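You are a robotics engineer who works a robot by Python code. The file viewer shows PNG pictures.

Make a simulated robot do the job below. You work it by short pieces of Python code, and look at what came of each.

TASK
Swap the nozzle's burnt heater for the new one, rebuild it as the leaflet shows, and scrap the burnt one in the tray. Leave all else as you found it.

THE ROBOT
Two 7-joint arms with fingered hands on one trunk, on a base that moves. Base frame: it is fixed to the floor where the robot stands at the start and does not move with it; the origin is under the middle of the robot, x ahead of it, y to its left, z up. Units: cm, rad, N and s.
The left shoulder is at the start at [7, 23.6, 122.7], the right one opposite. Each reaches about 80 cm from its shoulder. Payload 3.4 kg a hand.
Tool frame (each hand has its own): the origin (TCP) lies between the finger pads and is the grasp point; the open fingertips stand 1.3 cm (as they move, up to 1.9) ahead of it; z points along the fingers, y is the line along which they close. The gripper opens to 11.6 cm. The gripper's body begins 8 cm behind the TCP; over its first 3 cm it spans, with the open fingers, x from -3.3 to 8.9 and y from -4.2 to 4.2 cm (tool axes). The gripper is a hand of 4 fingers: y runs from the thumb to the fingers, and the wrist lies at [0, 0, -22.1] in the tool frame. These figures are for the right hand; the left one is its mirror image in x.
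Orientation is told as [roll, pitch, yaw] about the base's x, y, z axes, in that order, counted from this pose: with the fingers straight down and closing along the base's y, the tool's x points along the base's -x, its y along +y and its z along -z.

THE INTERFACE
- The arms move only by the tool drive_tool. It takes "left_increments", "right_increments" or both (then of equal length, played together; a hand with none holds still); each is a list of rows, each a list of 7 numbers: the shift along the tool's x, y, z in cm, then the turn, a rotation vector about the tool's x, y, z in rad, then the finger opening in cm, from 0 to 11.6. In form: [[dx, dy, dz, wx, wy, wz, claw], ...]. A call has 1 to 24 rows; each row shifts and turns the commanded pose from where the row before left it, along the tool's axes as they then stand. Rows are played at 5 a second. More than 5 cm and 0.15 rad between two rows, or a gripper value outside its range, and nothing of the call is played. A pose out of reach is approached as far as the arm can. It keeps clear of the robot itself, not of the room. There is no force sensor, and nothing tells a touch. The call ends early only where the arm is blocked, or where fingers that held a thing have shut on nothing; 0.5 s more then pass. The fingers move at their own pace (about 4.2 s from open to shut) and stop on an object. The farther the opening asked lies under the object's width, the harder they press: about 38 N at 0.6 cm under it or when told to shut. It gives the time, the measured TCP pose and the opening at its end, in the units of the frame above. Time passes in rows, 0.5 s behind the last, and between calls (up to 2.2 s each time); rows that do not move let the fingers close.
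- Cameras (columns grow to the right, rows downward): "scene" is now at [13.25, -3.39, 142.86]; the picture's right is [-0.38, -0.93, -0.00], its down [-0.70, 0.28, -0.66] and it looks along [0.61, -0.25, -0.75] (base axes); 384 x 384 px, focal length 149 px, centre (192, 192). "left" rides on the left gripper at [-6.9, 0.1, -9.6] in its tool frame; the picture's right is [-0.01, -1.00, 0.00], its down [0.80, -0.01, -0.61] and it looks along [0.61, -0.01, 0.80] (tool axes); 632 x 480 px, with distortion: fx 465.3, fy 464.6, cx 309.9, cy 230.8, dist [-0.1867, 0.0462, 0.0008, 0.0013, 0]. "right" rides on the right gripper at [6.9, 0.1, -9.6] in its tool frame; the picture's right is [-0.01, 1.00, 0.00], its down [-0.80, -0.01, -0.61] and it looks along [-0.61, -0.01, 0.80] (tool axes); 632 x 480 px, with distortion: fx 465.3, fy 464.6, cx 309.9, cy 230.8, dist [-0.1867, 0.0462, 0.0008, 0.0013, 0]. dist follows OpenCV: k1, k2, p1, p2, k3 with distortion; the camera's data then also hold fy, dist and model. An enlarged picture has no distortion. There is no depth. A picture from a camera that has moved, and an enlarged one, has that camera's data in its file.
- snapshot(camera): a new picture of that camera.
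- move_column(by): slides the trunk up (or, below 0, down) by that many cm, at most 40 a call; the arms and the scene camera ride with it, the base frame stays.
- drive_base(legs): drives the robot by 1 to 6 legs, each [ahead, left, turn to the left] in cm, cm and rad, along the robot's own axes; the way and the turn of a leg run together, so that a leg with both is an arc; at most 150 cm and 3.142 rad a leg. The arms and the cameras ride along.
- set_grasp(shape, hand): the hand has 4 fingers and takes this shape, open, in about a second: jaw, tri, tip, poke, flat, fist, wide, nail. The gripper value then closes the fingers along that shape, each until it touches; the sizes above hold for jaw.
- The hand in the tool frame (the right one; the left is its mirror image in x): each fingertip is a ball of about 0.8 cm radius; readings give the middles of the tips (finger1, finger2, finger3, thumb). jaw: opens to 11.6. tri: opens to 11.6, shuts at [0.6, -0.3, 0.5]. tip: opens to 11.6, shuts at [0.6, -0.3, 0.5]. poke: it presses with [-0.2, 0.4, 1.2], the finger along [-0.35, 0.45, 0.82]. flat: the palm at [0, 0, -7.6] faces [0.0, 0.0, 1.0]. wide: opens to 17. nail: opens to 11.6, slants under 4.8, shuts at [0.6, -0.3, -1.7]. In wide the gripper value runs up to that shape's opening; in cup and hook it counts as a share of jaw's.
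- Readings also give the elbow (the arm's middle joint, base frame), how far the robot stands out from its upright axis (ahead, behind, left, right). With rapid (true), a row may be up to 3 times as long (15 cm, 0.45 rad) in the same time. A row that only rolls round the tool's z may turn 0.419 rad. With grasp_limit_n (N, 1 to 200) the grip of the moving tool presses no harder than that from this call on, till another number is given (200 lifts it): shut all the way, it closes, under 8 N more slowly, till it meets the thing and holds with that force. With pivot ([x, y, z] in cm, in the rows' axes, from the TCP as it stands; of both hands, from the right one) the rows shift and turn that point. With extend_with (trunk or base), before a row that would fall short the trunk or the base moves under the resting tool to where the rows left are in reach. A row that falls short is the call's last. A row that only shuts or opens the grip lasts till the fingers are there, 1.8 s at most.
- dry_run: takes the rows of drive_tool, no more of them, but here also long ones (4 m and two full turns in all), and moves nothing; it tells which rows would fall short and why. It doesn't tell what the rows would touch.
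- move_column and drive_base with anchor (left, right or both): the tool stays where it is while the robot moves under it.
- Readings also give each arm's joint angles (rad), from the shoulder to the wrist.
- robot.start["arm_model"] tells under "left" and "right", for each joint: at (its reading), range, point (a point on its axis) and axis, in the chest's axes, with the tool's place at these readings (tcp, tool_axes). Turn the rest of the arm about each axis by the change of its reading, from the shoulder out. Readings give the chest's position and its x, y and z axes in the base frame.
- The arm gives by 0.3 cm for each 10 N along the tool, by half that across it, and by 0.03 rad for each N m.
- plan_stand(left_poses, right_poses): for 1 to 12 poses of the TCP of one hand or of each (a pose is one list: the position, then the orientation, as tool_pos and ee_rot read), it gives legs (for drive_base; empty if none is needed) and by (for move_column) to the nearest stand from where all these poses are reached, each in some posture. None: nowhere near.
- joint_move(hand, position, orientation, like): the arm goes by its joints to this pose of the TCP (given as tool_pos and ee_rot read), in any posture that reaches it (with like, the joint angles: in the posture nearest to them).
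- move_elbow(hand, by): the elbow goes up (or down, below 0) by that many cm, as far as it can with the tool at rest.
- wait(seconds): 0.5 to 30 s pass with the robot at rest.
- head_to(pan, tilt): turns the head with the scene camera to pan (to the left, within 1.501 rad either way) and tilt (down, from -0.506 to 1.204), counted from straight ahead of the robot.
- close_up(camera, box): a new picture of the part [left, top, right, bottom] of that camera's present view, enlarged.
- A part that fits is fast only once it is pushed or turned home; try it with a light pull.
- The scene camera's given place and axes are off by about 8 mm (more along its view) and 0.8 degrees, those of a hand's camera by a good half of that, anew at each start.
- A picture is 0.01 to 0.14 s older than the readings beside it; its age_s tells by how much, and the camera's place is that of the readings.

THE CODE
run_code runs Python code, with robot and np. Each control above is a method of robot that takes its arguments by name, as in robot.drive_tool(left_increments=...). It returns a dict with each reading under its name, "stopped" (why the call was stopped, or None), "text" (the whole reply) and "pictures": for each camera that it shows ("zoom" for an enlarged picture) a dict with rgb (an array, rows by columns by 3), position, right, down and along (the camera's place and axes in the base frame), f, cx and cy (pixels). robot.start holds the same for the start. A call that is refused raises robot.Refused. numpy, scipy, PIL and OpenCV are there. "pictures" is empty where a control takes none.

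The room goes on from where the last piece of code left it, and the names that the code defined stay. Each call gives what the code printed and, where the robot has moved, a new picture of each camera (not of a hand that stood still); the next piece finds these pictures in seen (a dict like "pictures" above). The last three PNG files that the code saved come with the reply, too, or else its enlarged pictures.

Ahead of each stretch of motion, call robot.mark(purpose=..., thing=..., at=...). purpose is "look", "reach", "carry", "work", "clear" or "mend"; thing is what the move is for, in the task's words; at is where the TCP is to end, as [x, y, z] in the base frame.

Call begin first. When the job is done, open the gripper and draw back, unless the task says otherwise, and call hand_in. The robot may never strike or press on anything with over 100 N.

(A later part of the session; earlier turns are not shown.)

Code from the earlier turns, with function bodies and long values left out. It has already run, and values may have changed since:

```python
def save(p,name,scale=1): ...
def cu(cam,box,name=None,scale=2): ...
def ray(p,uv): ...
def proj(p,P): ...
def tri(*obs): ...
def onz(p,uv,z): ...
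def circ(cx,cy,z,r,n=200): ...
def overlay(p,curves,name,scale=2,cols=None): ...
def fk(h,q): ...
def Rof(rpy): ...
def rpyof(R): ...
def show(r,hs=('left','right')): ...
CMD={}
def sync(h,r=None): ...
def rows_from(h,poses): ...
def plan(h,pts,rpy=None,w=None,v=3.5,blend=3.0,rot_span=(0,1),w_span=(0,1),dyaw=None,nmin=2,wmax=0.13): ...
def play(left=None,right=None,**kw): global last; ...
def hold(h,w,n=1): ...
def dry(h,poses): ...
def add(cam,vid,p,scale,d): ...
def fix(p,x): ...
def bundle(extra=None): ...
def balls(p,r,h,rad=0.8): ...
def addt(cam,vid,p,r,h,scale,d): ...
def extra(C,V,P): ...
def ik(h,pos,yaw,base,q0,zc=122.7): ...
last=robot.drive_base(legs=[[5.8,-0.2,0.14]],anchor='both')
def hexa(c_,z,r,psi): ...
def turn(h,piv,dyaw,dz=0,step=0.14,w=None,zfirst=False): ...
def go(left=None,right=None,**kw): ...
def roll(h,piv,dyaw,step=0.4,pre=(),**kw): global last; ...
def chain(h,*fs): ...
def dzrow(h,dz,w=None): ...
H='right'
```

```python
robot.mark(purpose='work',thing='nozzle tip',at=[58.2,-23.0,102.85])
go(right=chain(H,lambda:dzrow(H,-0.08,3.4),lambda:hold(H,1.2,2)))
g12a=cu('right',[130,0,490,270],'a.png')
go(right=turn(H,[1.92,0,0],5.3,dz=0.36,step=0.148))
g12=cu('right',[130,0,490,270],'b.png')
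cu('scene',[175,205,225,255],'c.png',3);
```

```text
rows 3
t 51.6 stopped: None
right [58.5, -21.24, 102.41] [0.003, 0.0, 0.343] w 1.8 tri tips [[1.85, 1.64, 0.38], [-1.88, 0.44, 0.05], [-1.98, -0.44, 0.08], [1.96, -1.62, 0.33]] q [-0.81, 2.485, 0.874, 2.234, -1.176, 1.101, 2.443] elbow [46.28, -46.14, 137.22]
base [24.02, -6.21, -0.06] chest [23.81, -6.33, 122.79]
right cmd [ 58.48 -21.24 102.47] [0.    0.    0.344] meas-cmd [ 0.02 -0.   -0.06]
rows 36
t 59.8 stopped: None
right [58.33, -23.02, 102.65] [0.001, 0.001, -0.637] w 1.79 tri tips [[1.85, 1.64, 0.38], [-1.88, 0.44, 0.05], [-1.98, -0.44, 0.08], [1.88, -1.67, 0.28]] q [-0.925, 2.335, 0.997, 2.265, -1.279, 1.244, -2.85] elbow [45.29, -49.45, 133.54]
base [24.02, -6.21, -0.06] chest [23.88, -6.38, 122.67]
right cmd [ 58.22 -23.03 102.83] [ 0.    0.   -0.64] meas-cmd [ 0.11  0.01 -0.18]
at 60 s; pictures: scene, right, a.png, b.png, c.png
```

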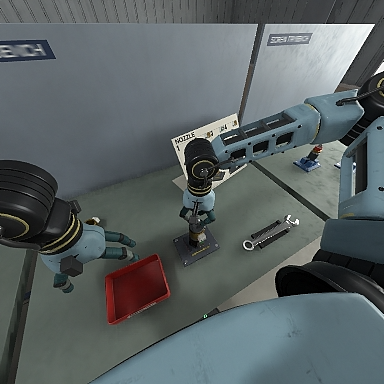

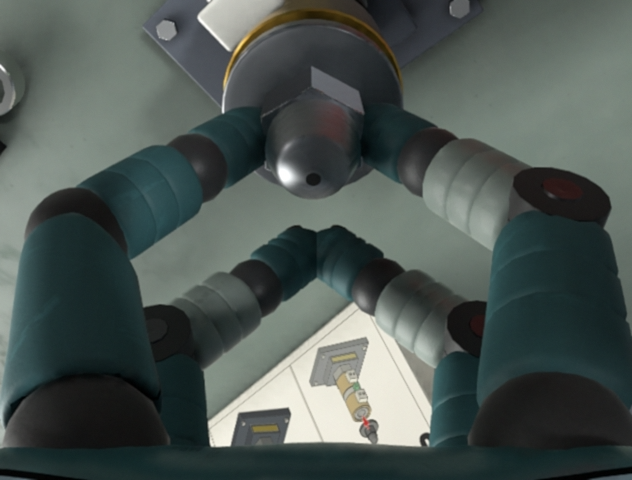

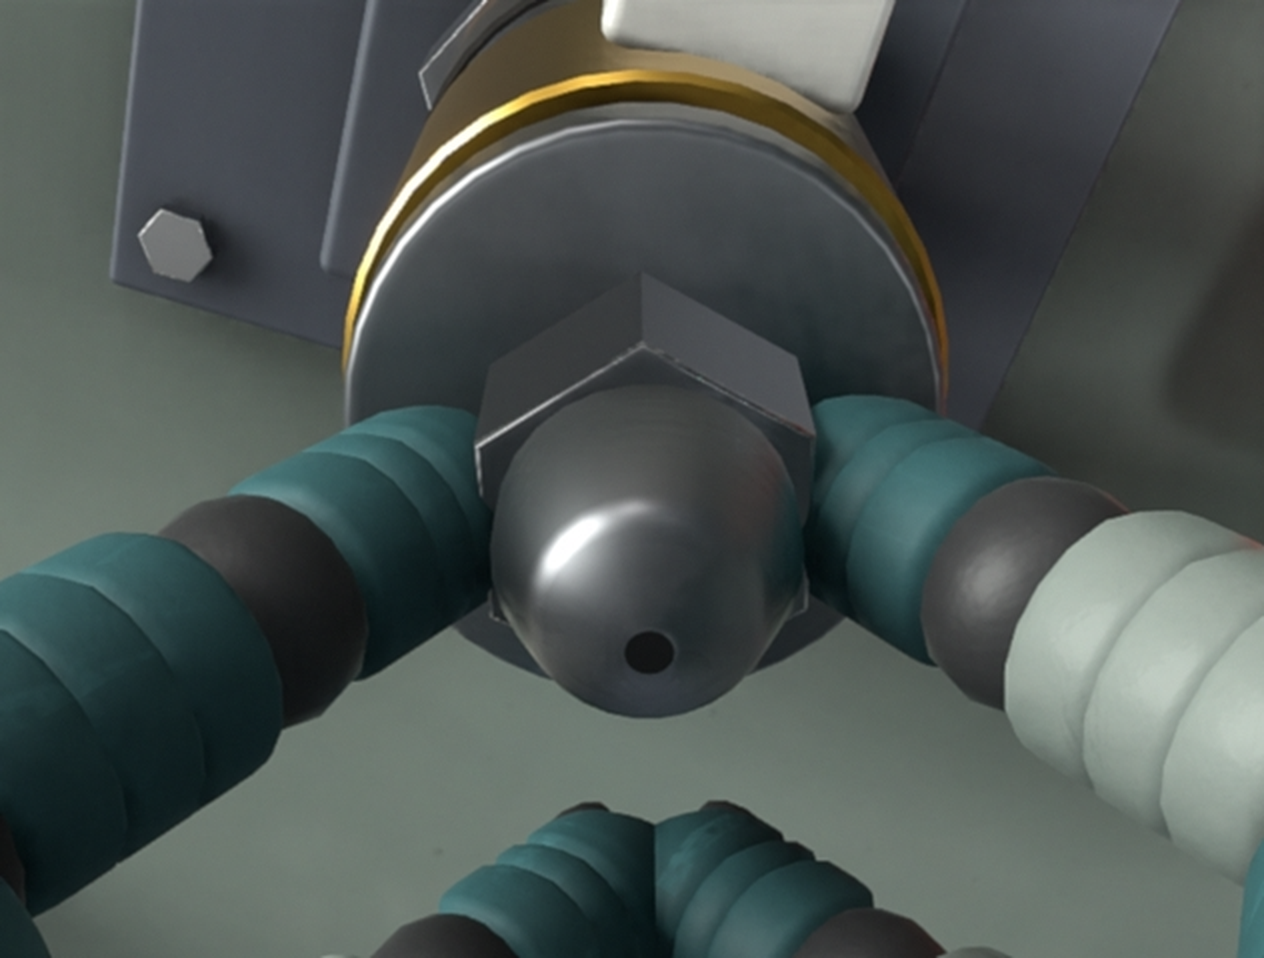

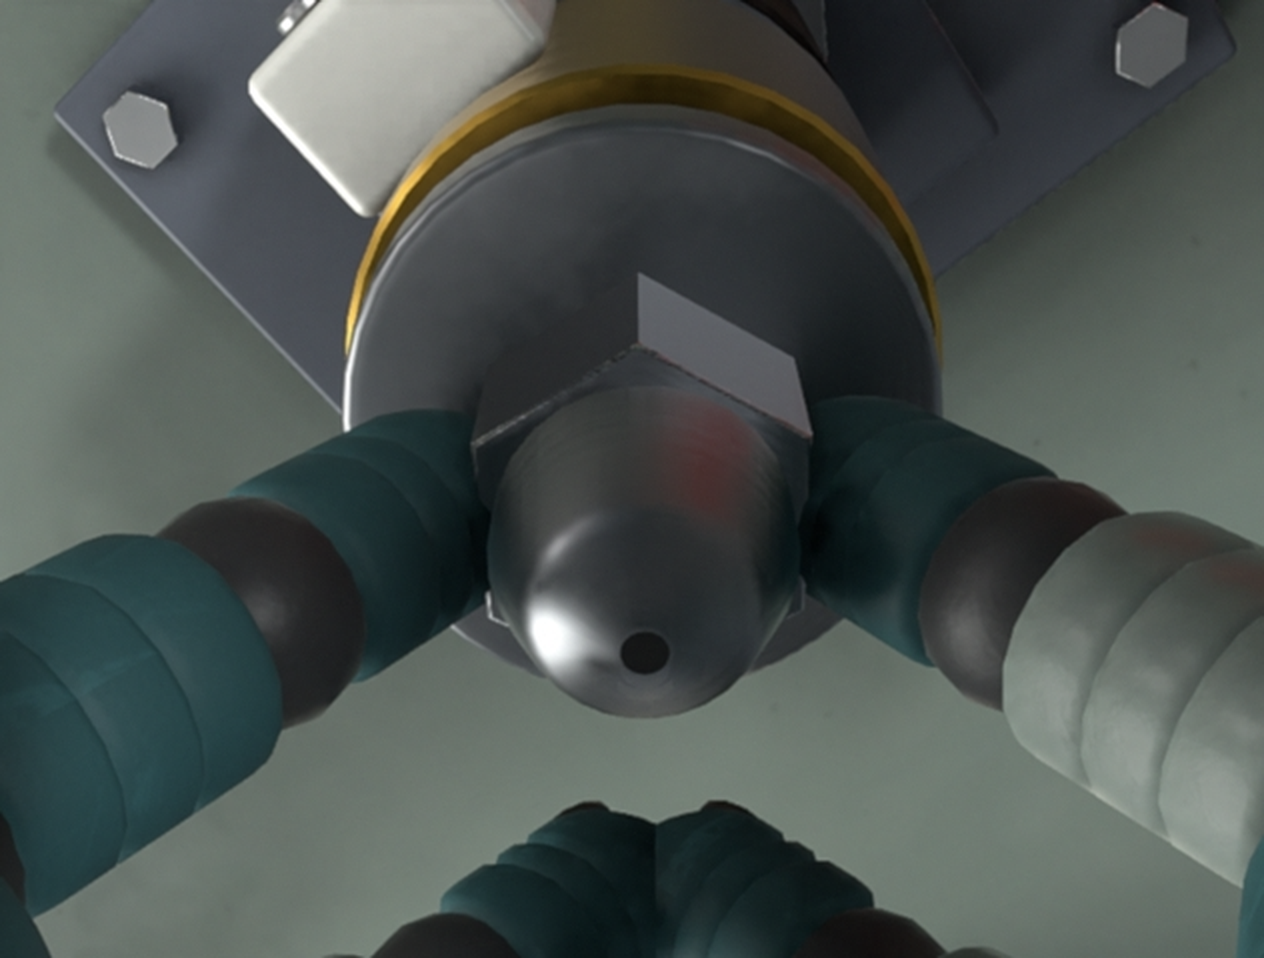

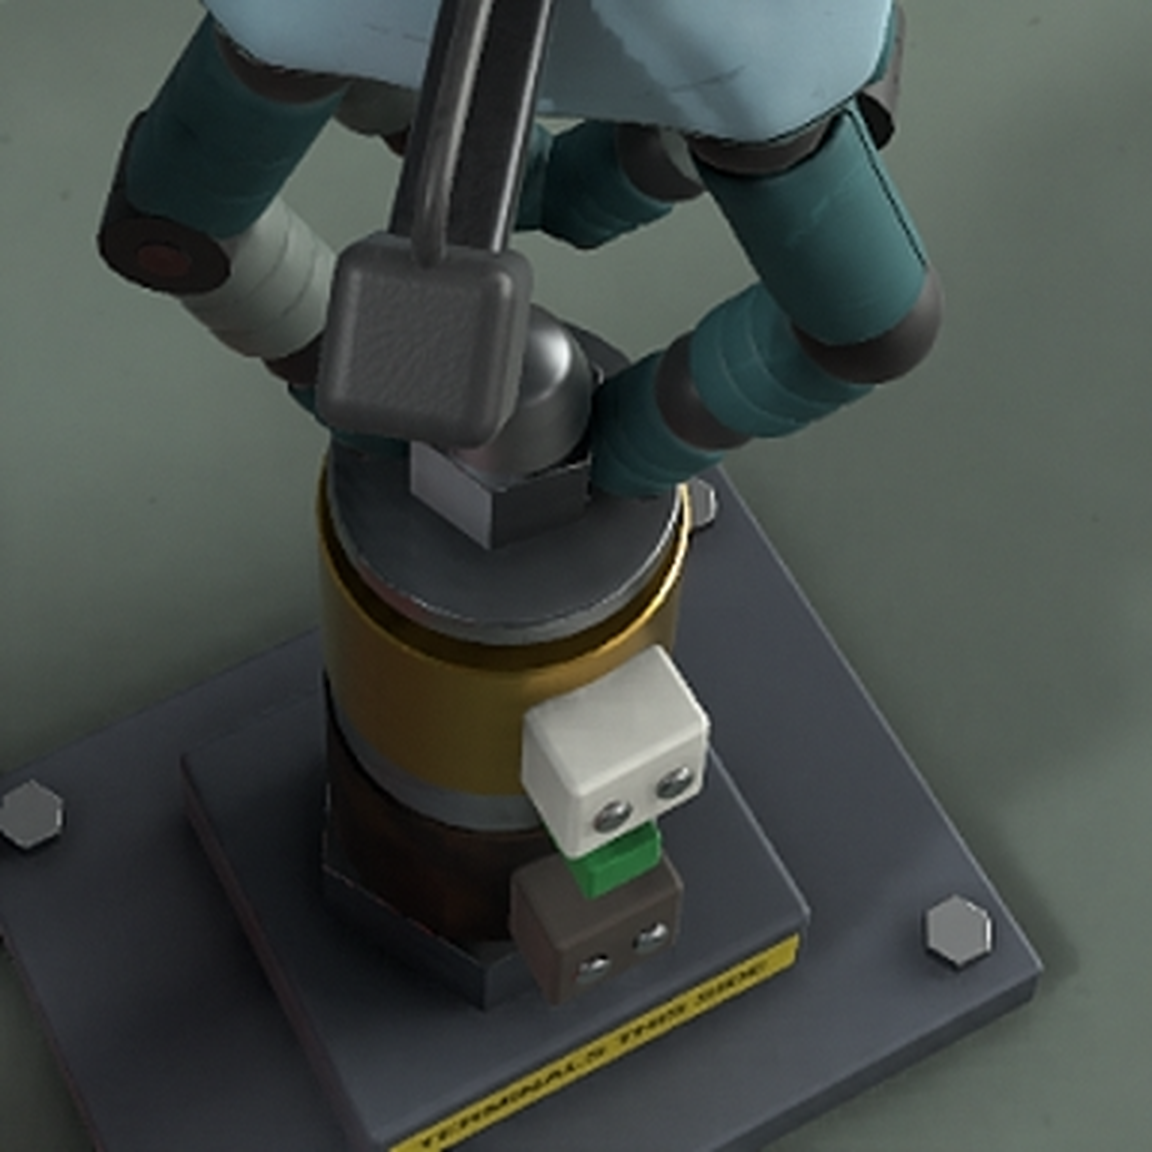

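```python
TIPCMD=[CMD[H][0].copy(),CMD[H][1].copy(),CMD[H][2]];st12=last
robot.mark(purpose='work',thing='nozzle tip',at=[58.2,-23.0,103.2])
go(right=plan('right',[CMD['right'][0]+[0,0,0.4]],v=0.3))
g13=cu('right',[130,0,490,270],'b.png')
cu('scene',[175,205,225,255],'c.png',3);
```

```text
rows 2
t 60.5 stopped: None
right [58.37, -23.0, 102.78] [0.0, -0.002, -0.636] w 1.78 tri tips [[1.85, 1.64, 0.38], [-1.88, 0.44, 0.05], [-1.98, -0.44, 0.08], [1.88, -1.67, 0.28]] q [-0.922, 2.337, 0.998, 2.265, -1.276, 1.246, -2.85] elbow [45.71, -48.98, 134.2]
base [24.02, -6.21, -0.06] chest [23.92, -6.42, 122.65]
right cmd [ 58.22 -23.03 103.23] [ 0.    0.   -0.64] meas-cmd [ 0.15  0.03 -0.45]
at 60 s; pictures: scene, b.png, c.png
```

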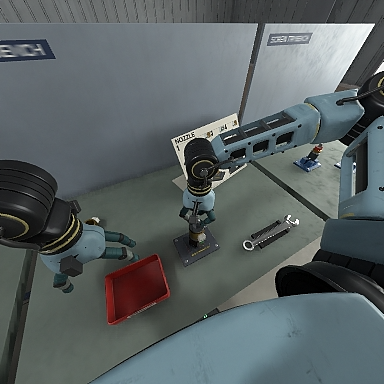

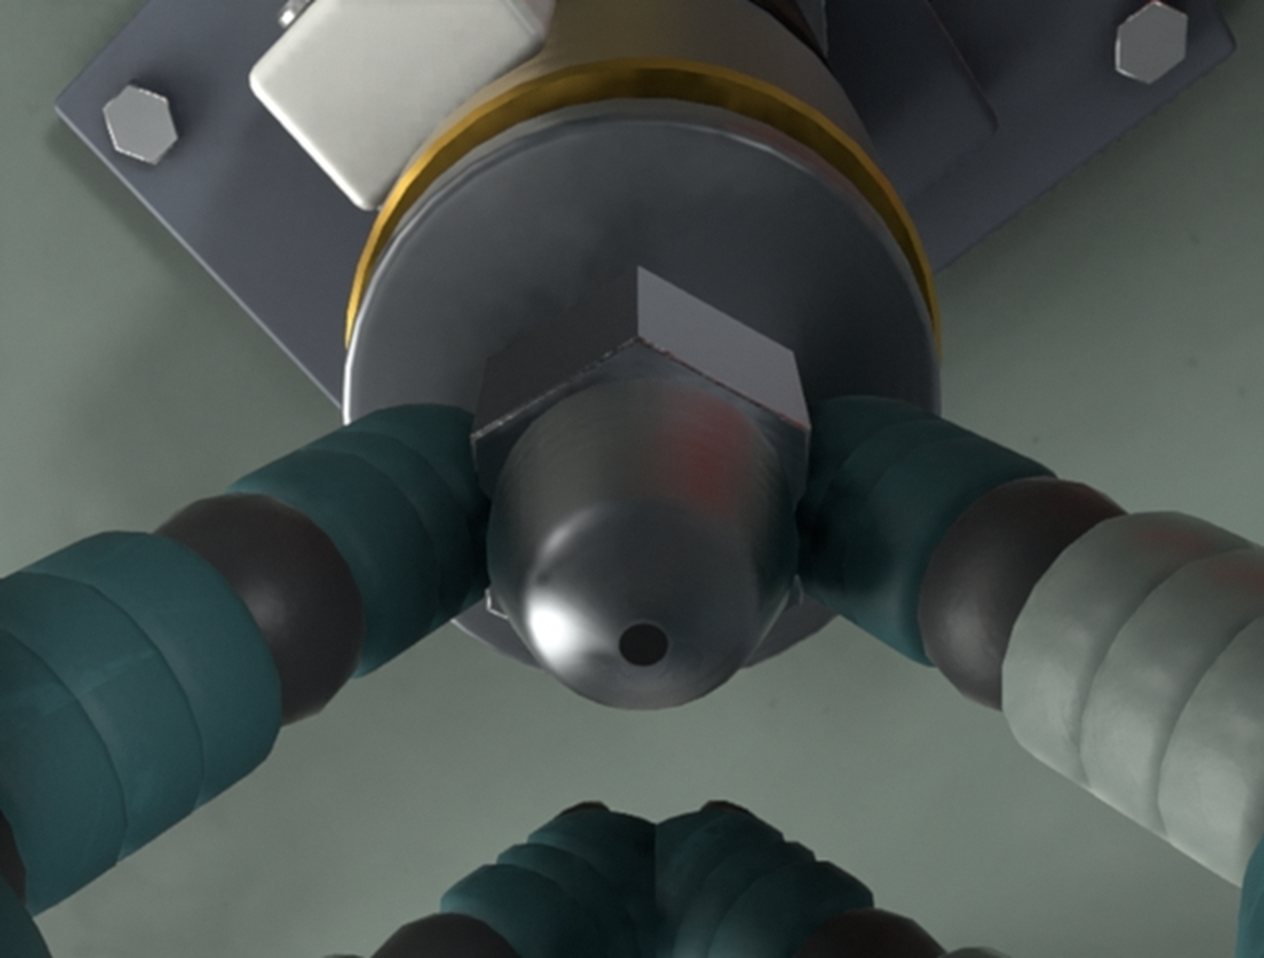

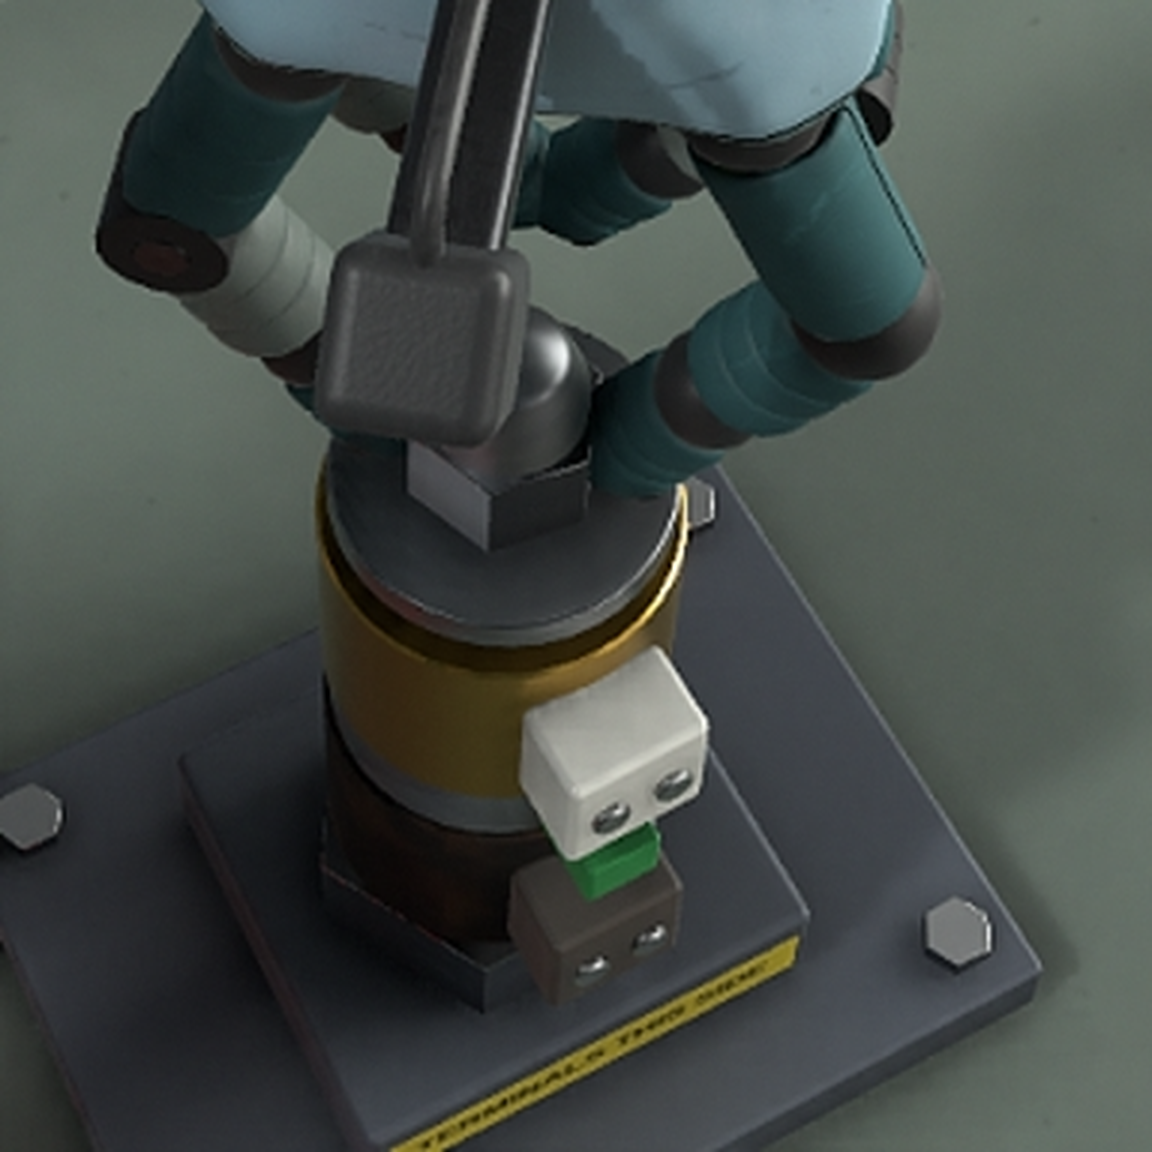

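```python
robot.mark(purpose='work',thing='nozzle tip',at=[58.2,-23.0,103.2])
go(right=chain(H,lambda:dzrow(H,-0.45),lambda:hold(H,4.0)))
go(right=turn(H,[1.92,0,0],-5.236,dz=-0.06,step=0.24),rapid=True)
go(right=hold(H,1.2,2))
g14a=cu('right',[130,0,490,270],'a.png');st14a=last
go(right=turn(H,[1.92,0,0],5.236,dz=0.5,step=0.148))
g14=cu('right',[130,0,490,270],'b.png')
cu('scene',[175,205,225,255],'c.png',3);
```

```text
rows 2
t 62.1 stopped: None
right [58.39, -22.97, 102.83] [-0.001, 0.0, -0.634] w 4.04 tri tips [[1.9, 2.8, 0.38], [-1.93, 2.78, 0.37], [-1.89, -2.81, 0.55], [1.87, -2.84, 0.46]] q [-0.923, 2.339, 0.997, 2.258, -1.271, 1.246, -2.857] elbow [45.53, -49.46, 134.0]
base [24.02, -6.21, -0.06] chest [23.83, -6.38, 122.67]
right cmd [ 58.22 -23.03 102.78] [ 0.    0.   -0.64] meas-cmd [0.17 0.06 0.05]
rows 22
t 67.1 stopped: None
right [58.59, -21.05, 102.69] [0.002, 0.002, 0.409] w 4.04 tri tips [[1.9, 2.8, 0.38], [-1.93, 2.78, 0.37], [-1.89, -2.81, 0.55], [1.87, -2.84, 0.46]] q [-0.836, 2.47, 0.915, 2.234, -1.19, 1.138, 2.393] elbow [46.45, -46.64, 136.83]
base [24.02, -6.21, -0.06] chest [23.82, -6.41, 122.74]
right cmd [ 58.44 -21.12 102.72] [0.    0.    0.408] meas-cmd [ 0.15  0.07 -0.03]
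rows 2
t 68.3 stopped: None
right [58.62, -21.16, 102.72] [0.004, 0.0, 0.409] w 2.04 tri tips [[1.91, 1.65, 0.41], [-1.9, 0.46, -0.12], [-1.9, -0.49, -0.1], [1.85, -1.5, 0.35]] q [-0.838, 2.466, 0.913, 2.234, -1.19, 1.136, 2.389] elbow [46.22, -46.51, 136.82]
base [24.02, -6.22, -0.06] chest [23.85, -6.43, 122.61]
right cmd [ 58.44 -21.12 102.72] [0.    0.    0.408] meas-cmd [ 0.18 -0.04  0.  ]
rows 36
t 77.3 stopped: None
right [58.38, -23.1, 102.94] [-0.002, -0.005, -0.643] w 2.02 tri tips [[1.91, 1.65, 0.41], [-1.9, 0.46, -0.12], [-1.9, -0.49, -0.1], [1.91, -1.58, 0.27]] q [-0.948, 2.323, 1.028, 2.267, -1.29, 1.271, -2.836] elbow [45.61, -49.48, 133.48]
base [24.02, -6.21, -0.06] chest [23.88, -6.38, 122.62]
right cmd [ 58.22 -23.03 103.22] [ 0.    0.   -0.64] meas-cmd [ 0.16 -0.07 -0.28]
at 77 s; pictures: scene, a.png, b.png, c.png
```

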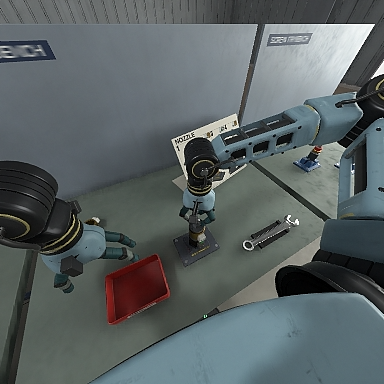

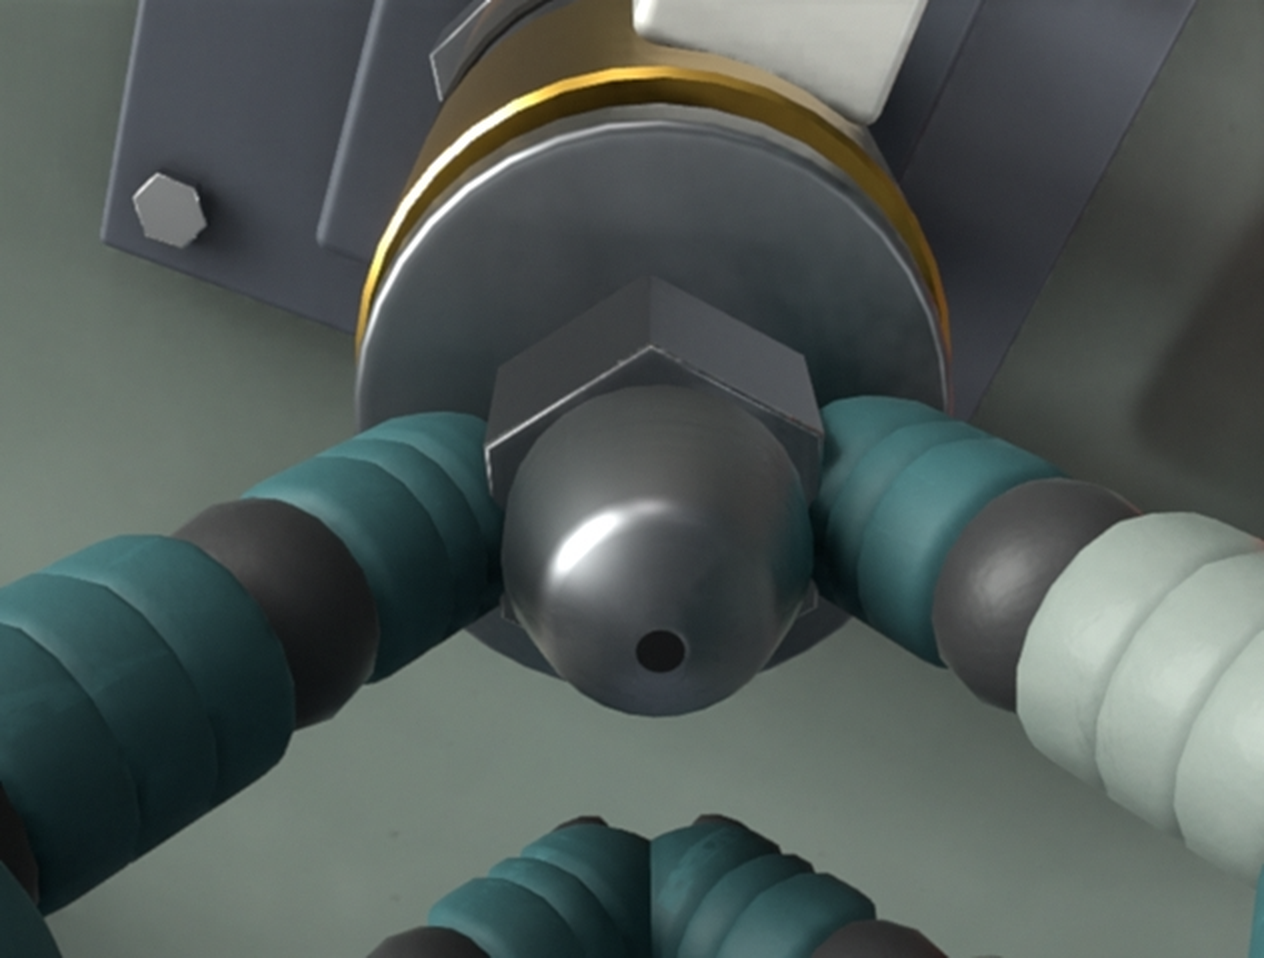

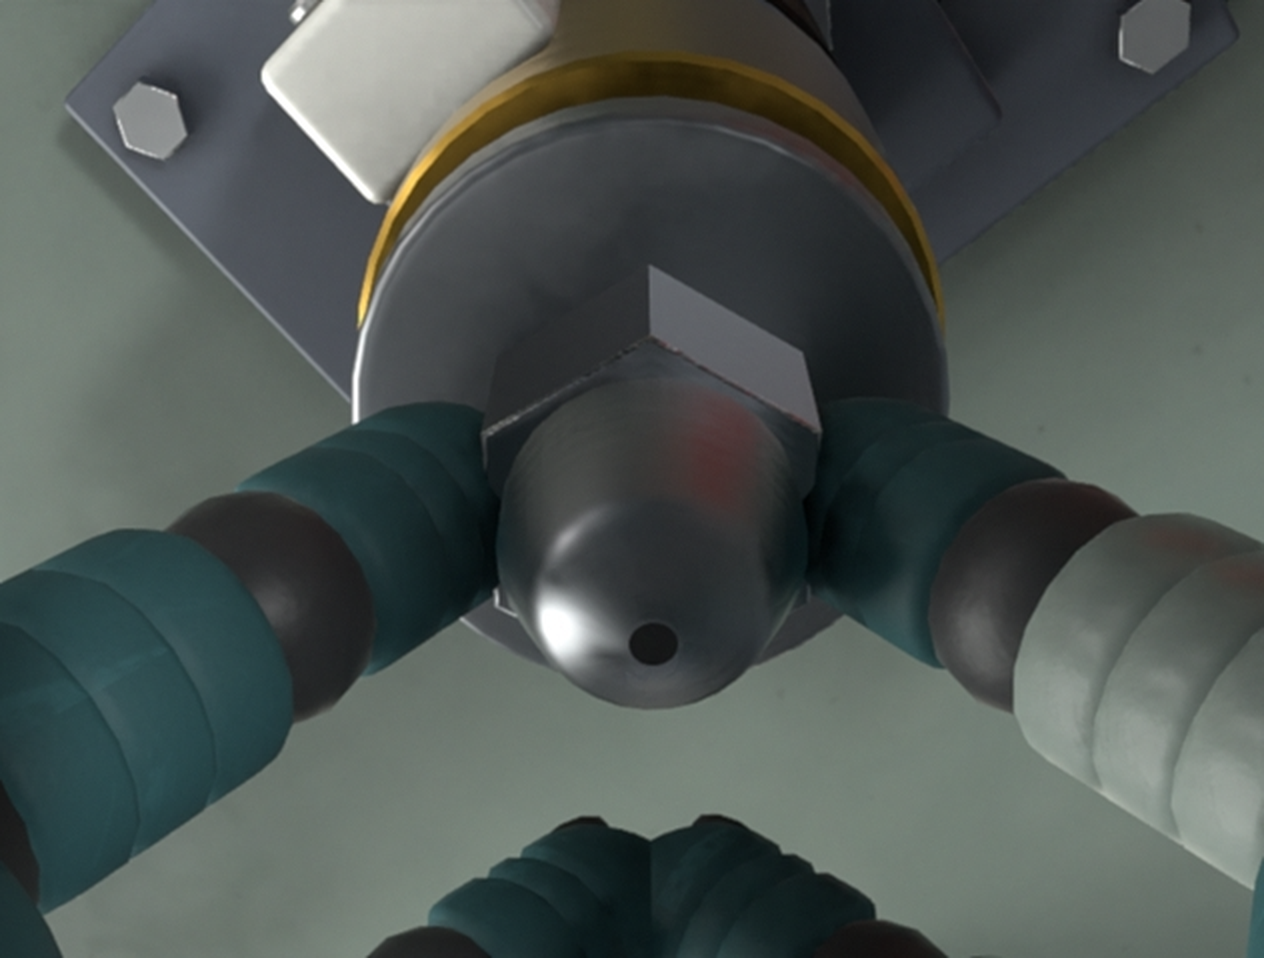

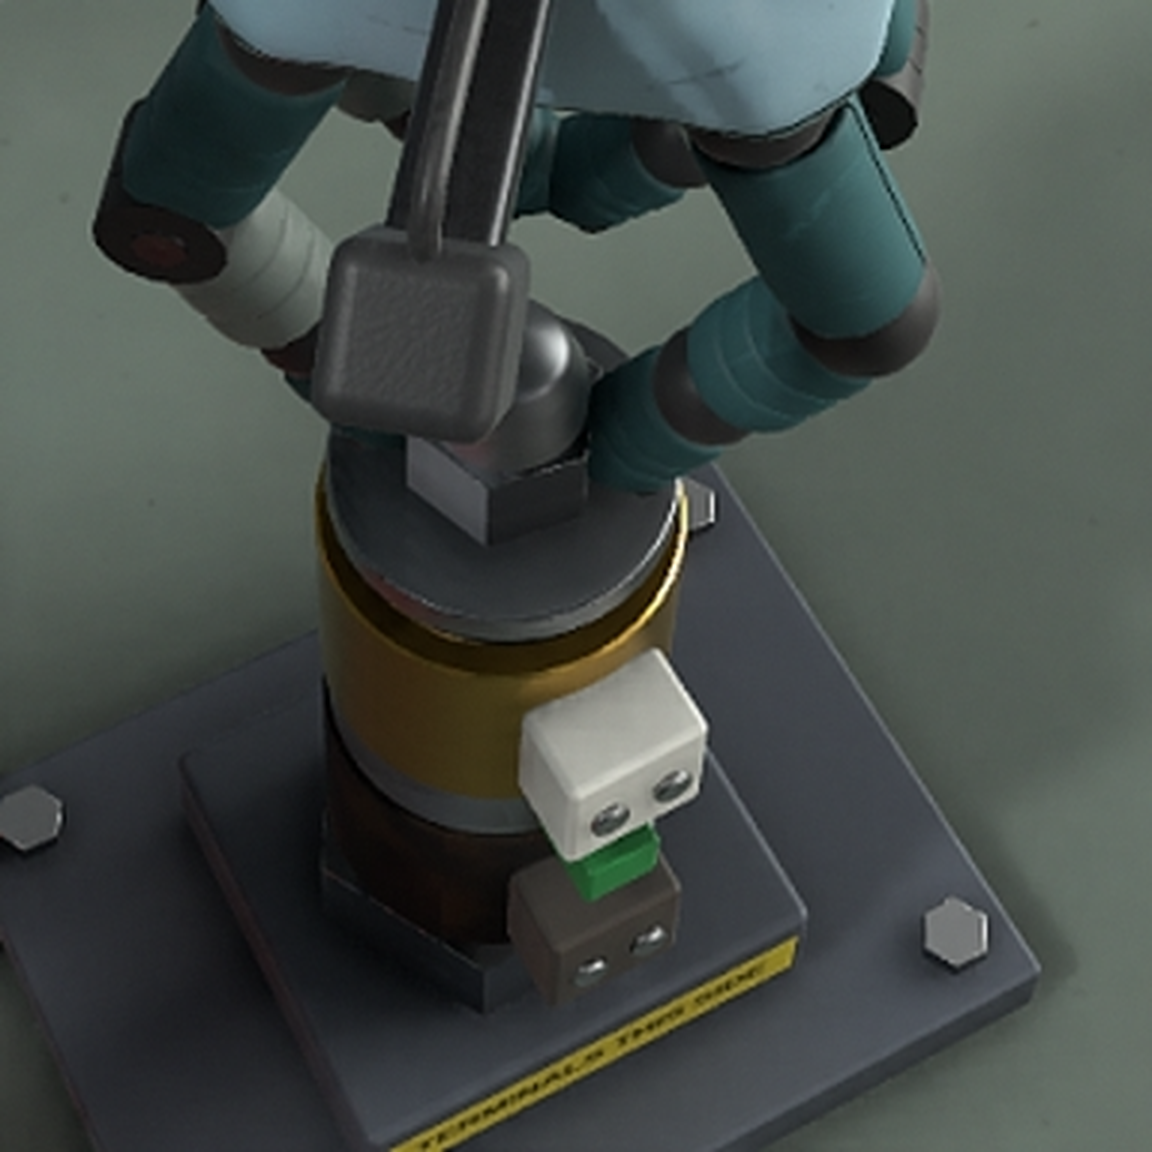

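```python
def unscrew(zg,bias=0.55):
    robot.mark(purpose='work',thing='nozzle tip',at=[58.2,-23.0,round(zg+bias,2)])
    go(right=chain(H,lambda:dzrow(H,zg-CMD[H][0][2]),lambda:hold(H,4.0)))
    go(right=turn(H,[1.92,0,0],-5.236,step=0.24),rapid=True)
    go(right=hold(H,1.2,2))
    a=cu('right',[130,0,490,270],'a.png')
    go(right=turn(H,[1.92,0,0],5.236,dz=bias,step=0.22),rapid=True)
    b=cu('right',[130,0,490,270],'b.png')
    cu('scene',[175,205,225,255],'c.png',3)
    return a,b
g15a,g15=unscrew(102.93)
```

```text
rows 2
t 79.2 stopped: None
right [58.34, -23.04, 102.86] [-0.002, -0.003, -0.642] w 3.89 tri tips [[1.93, 2.82, 0.5], [-1.86, 2.7, 0.38], [-1.95, -2.74, 0.42], [1.89, -2.78, 0.49]] q [-0.951, 2.327, 1.026, 2.262, -1.29, 1.269, -2.84] elbow [45.32, -49.14, 133.44]
base [24.02, -6.21, -0.06] chest [23.85, -6.34, 122.63]
right cmd [ 58.22 -23.03 102.93] [ 0.    0.   -0.64] meas-cmd [ 0.12 -0.01 -0.07]
rows 22
t 84.2 stopped: None
right [58.54, -21.11, 102.79] [0.003, 0.0, 0.401] w 3.85 tri tips [[1.93, 2.82, 0.5], [-1.91, 2.74, 0.48], [-1.95, -2.74, 0.42], [1.89, -2.78, 0.49]] q [-0.819, 2.473, 0.902, 2.234, -1.176, 1.129, 2.388] elbow [46.41, -46.19, 137.05]
base [24.02, -6.21, -0.06] chest [23.64, -6.33, 122.75]
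right cmd [ 58.44 -21.12 102.93] [0.    0.    0.408] meas-cmd [ 0.1   0.01 -0.14]
rows 2
t 85.7 stopped: None
right [58.55, -21.13, 102.83] [0.004, 0.002, 0.406] w 1.67 tri tips [[1.89, 1.8, 0.48], [-1.87, 0.66, 0.09], [-1.85, -0.75, 0.11], [1.95, -1.79, 0.47]] q [-0.82, 2.475, 0.902, 2.231, -1.173, 1.131, 2.384] elbow [46.41, -46.19, 137.05]
base [24.02, -6.22, -0.06] chest [23.62, -6.36, 122.75]
right cmd [ 58.44 -21.12 102.93] [0.    0.    0.408] meas-cmd [ 0.11 -0.01 -0.1 ]
rows 24
t 91.1 stopped: None
right [58.16, -23.06, 103.35] [-0.002, 0.003, -0.643] w 1.7 tri tips [[1.88, 1.66, 0.36], [-1.83, 0.41, 0.05], [-1.91, -0.45, 0.02], [1.86, -1.65, 0.5]] q [-0.937, 2.321, 1.031, 2.26, -1.267, 1.278, -2.85] elbow [45.54, -49.27, 133.43]
base [24.02, -6.22, -0.06] chest [23.67, -6.37, 122.71]
right cmd [ 58.22 -23.03 103.48] [ 0.    0.   -0.64] meas-cmd [-0.06 -0.03 -0.13]
at 91 s; pictures: scene, right, a.png, b.png, c.png
```

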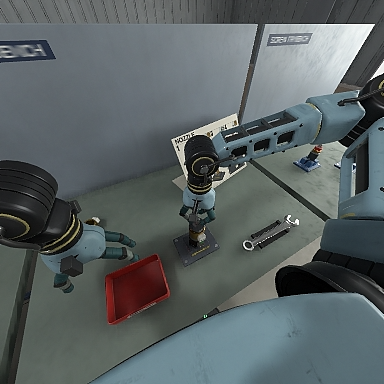

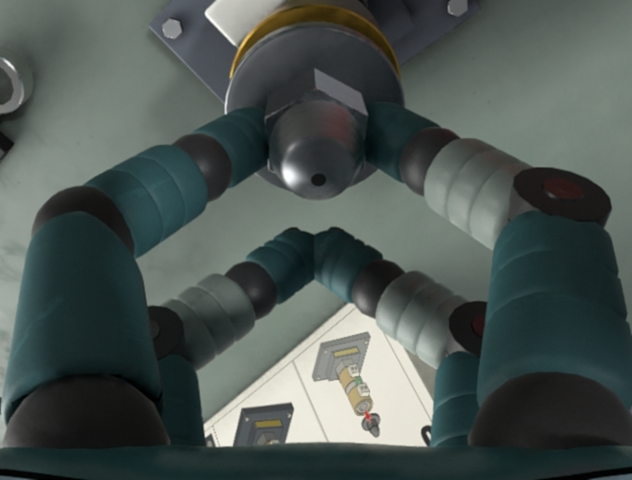

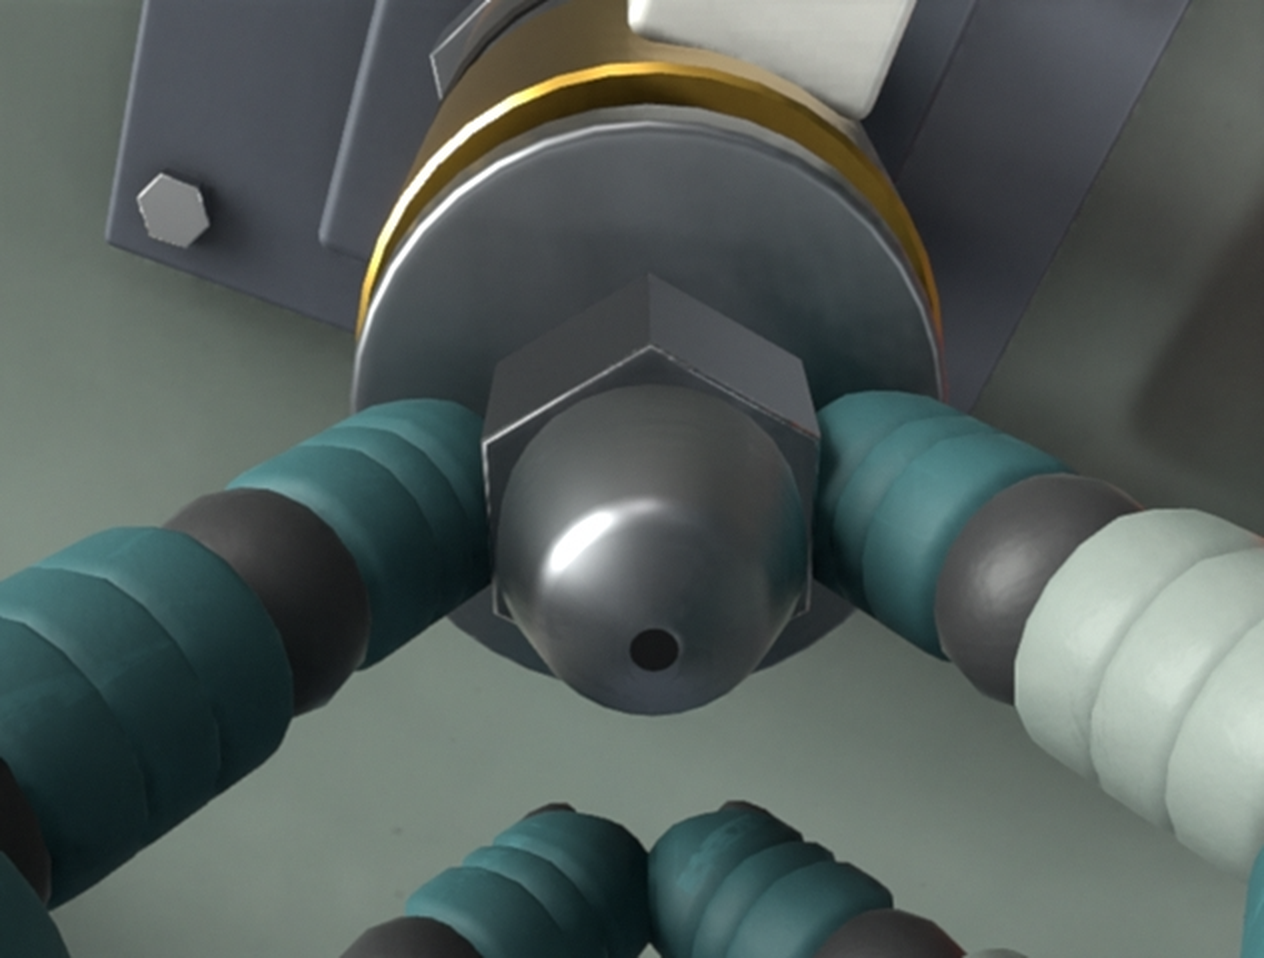

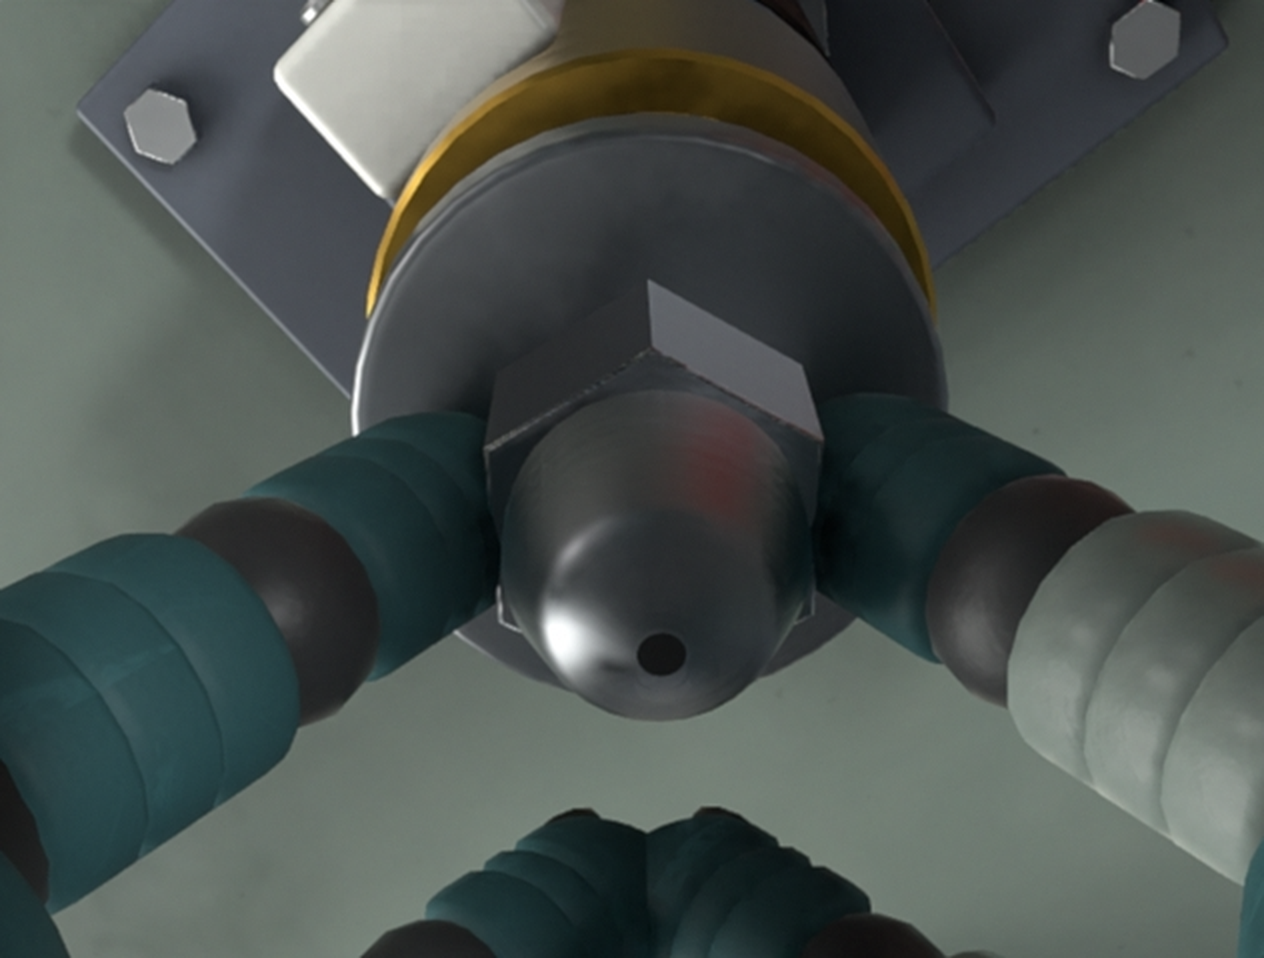

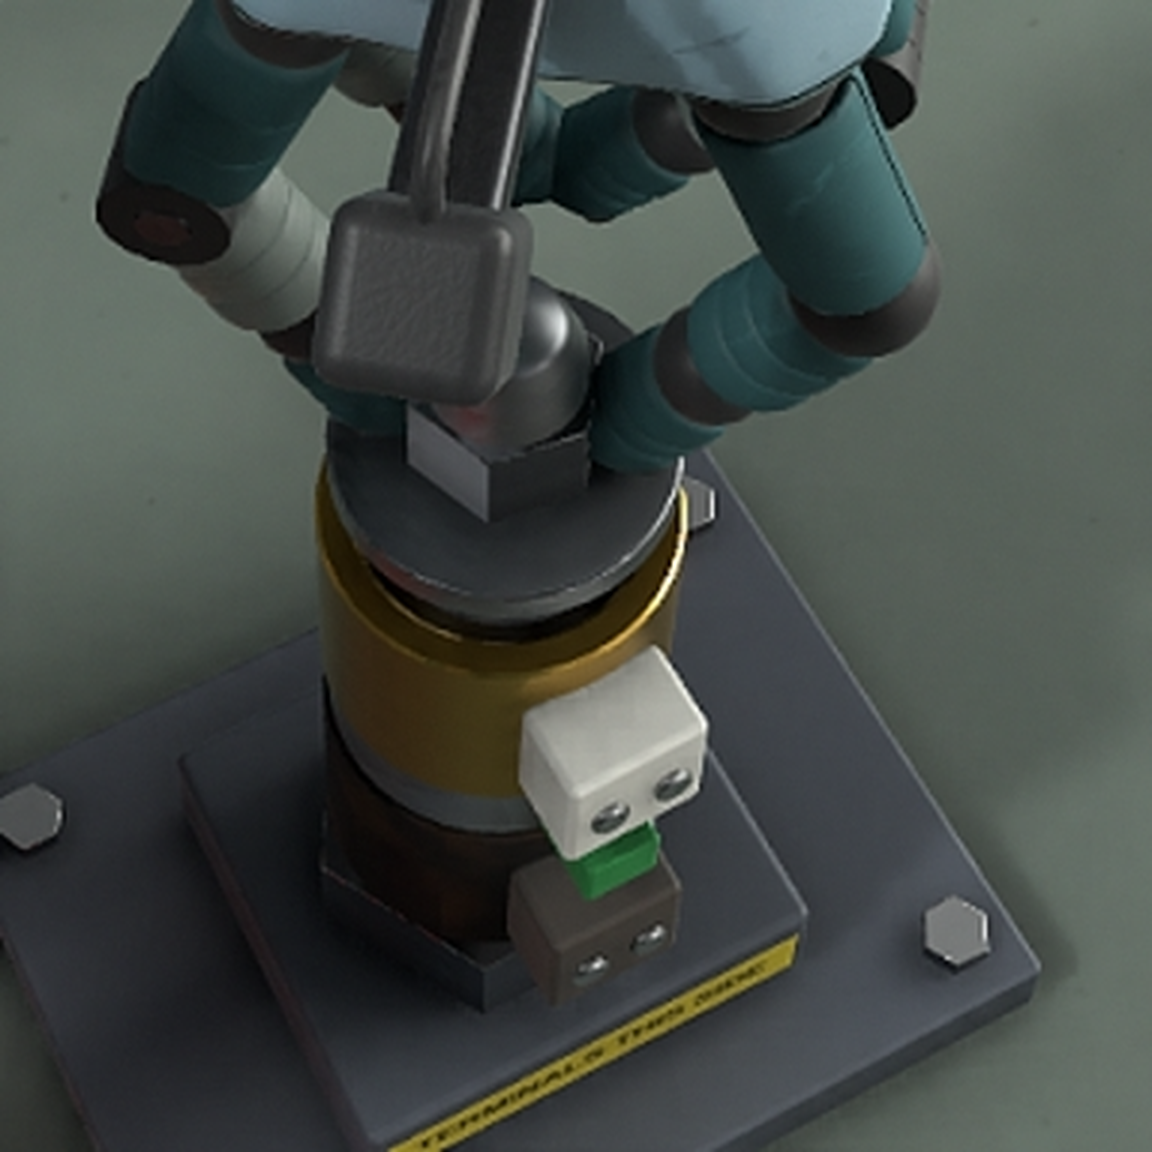

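```python
TIPCMD=[CMD[H][0].copy(),CMD[H][1].copy(),CMD[H][2]];st15=last
robot.mark(purpose='carry',thing='nozzle tip',at=[58.2,-23.0,107])
go(right=plan(H,[CMD[H][0]+[0,0,3.5]],v=1.0))
st16=last
g16=cu('right',[130,0,490,270],'b.png')
s16=cu('scene',[175,205,225,255],'c.png',3);
```

```text
rows 5
t 92.5 stopped: None
right [58.24, -23.06, 106.74] [-0.001, 0.003, -0.642] w 1.7 tri tips [[1.88, 1.66, 0.36], [-1.83, 0.41, 0.05], [-1.91, -0.45, 0.02], [1.86, -1.65, 0.5]] q [-0.871, 2.309, 1.079, 2.238, -1.171, 1.347, -2.883] elbow [44.55, -49.63, 134.58]
base [24.02, -6.21, -0.06] chest [23.65, -6.37, 122.71]
right cmd [ 58.22 -23.03 106.98] [ 0.    0.   -0.64] meas-cmd [ 0.02 -0.03 -0.24]
at 93 s; pictures: scene, right, b.png, c.png
```

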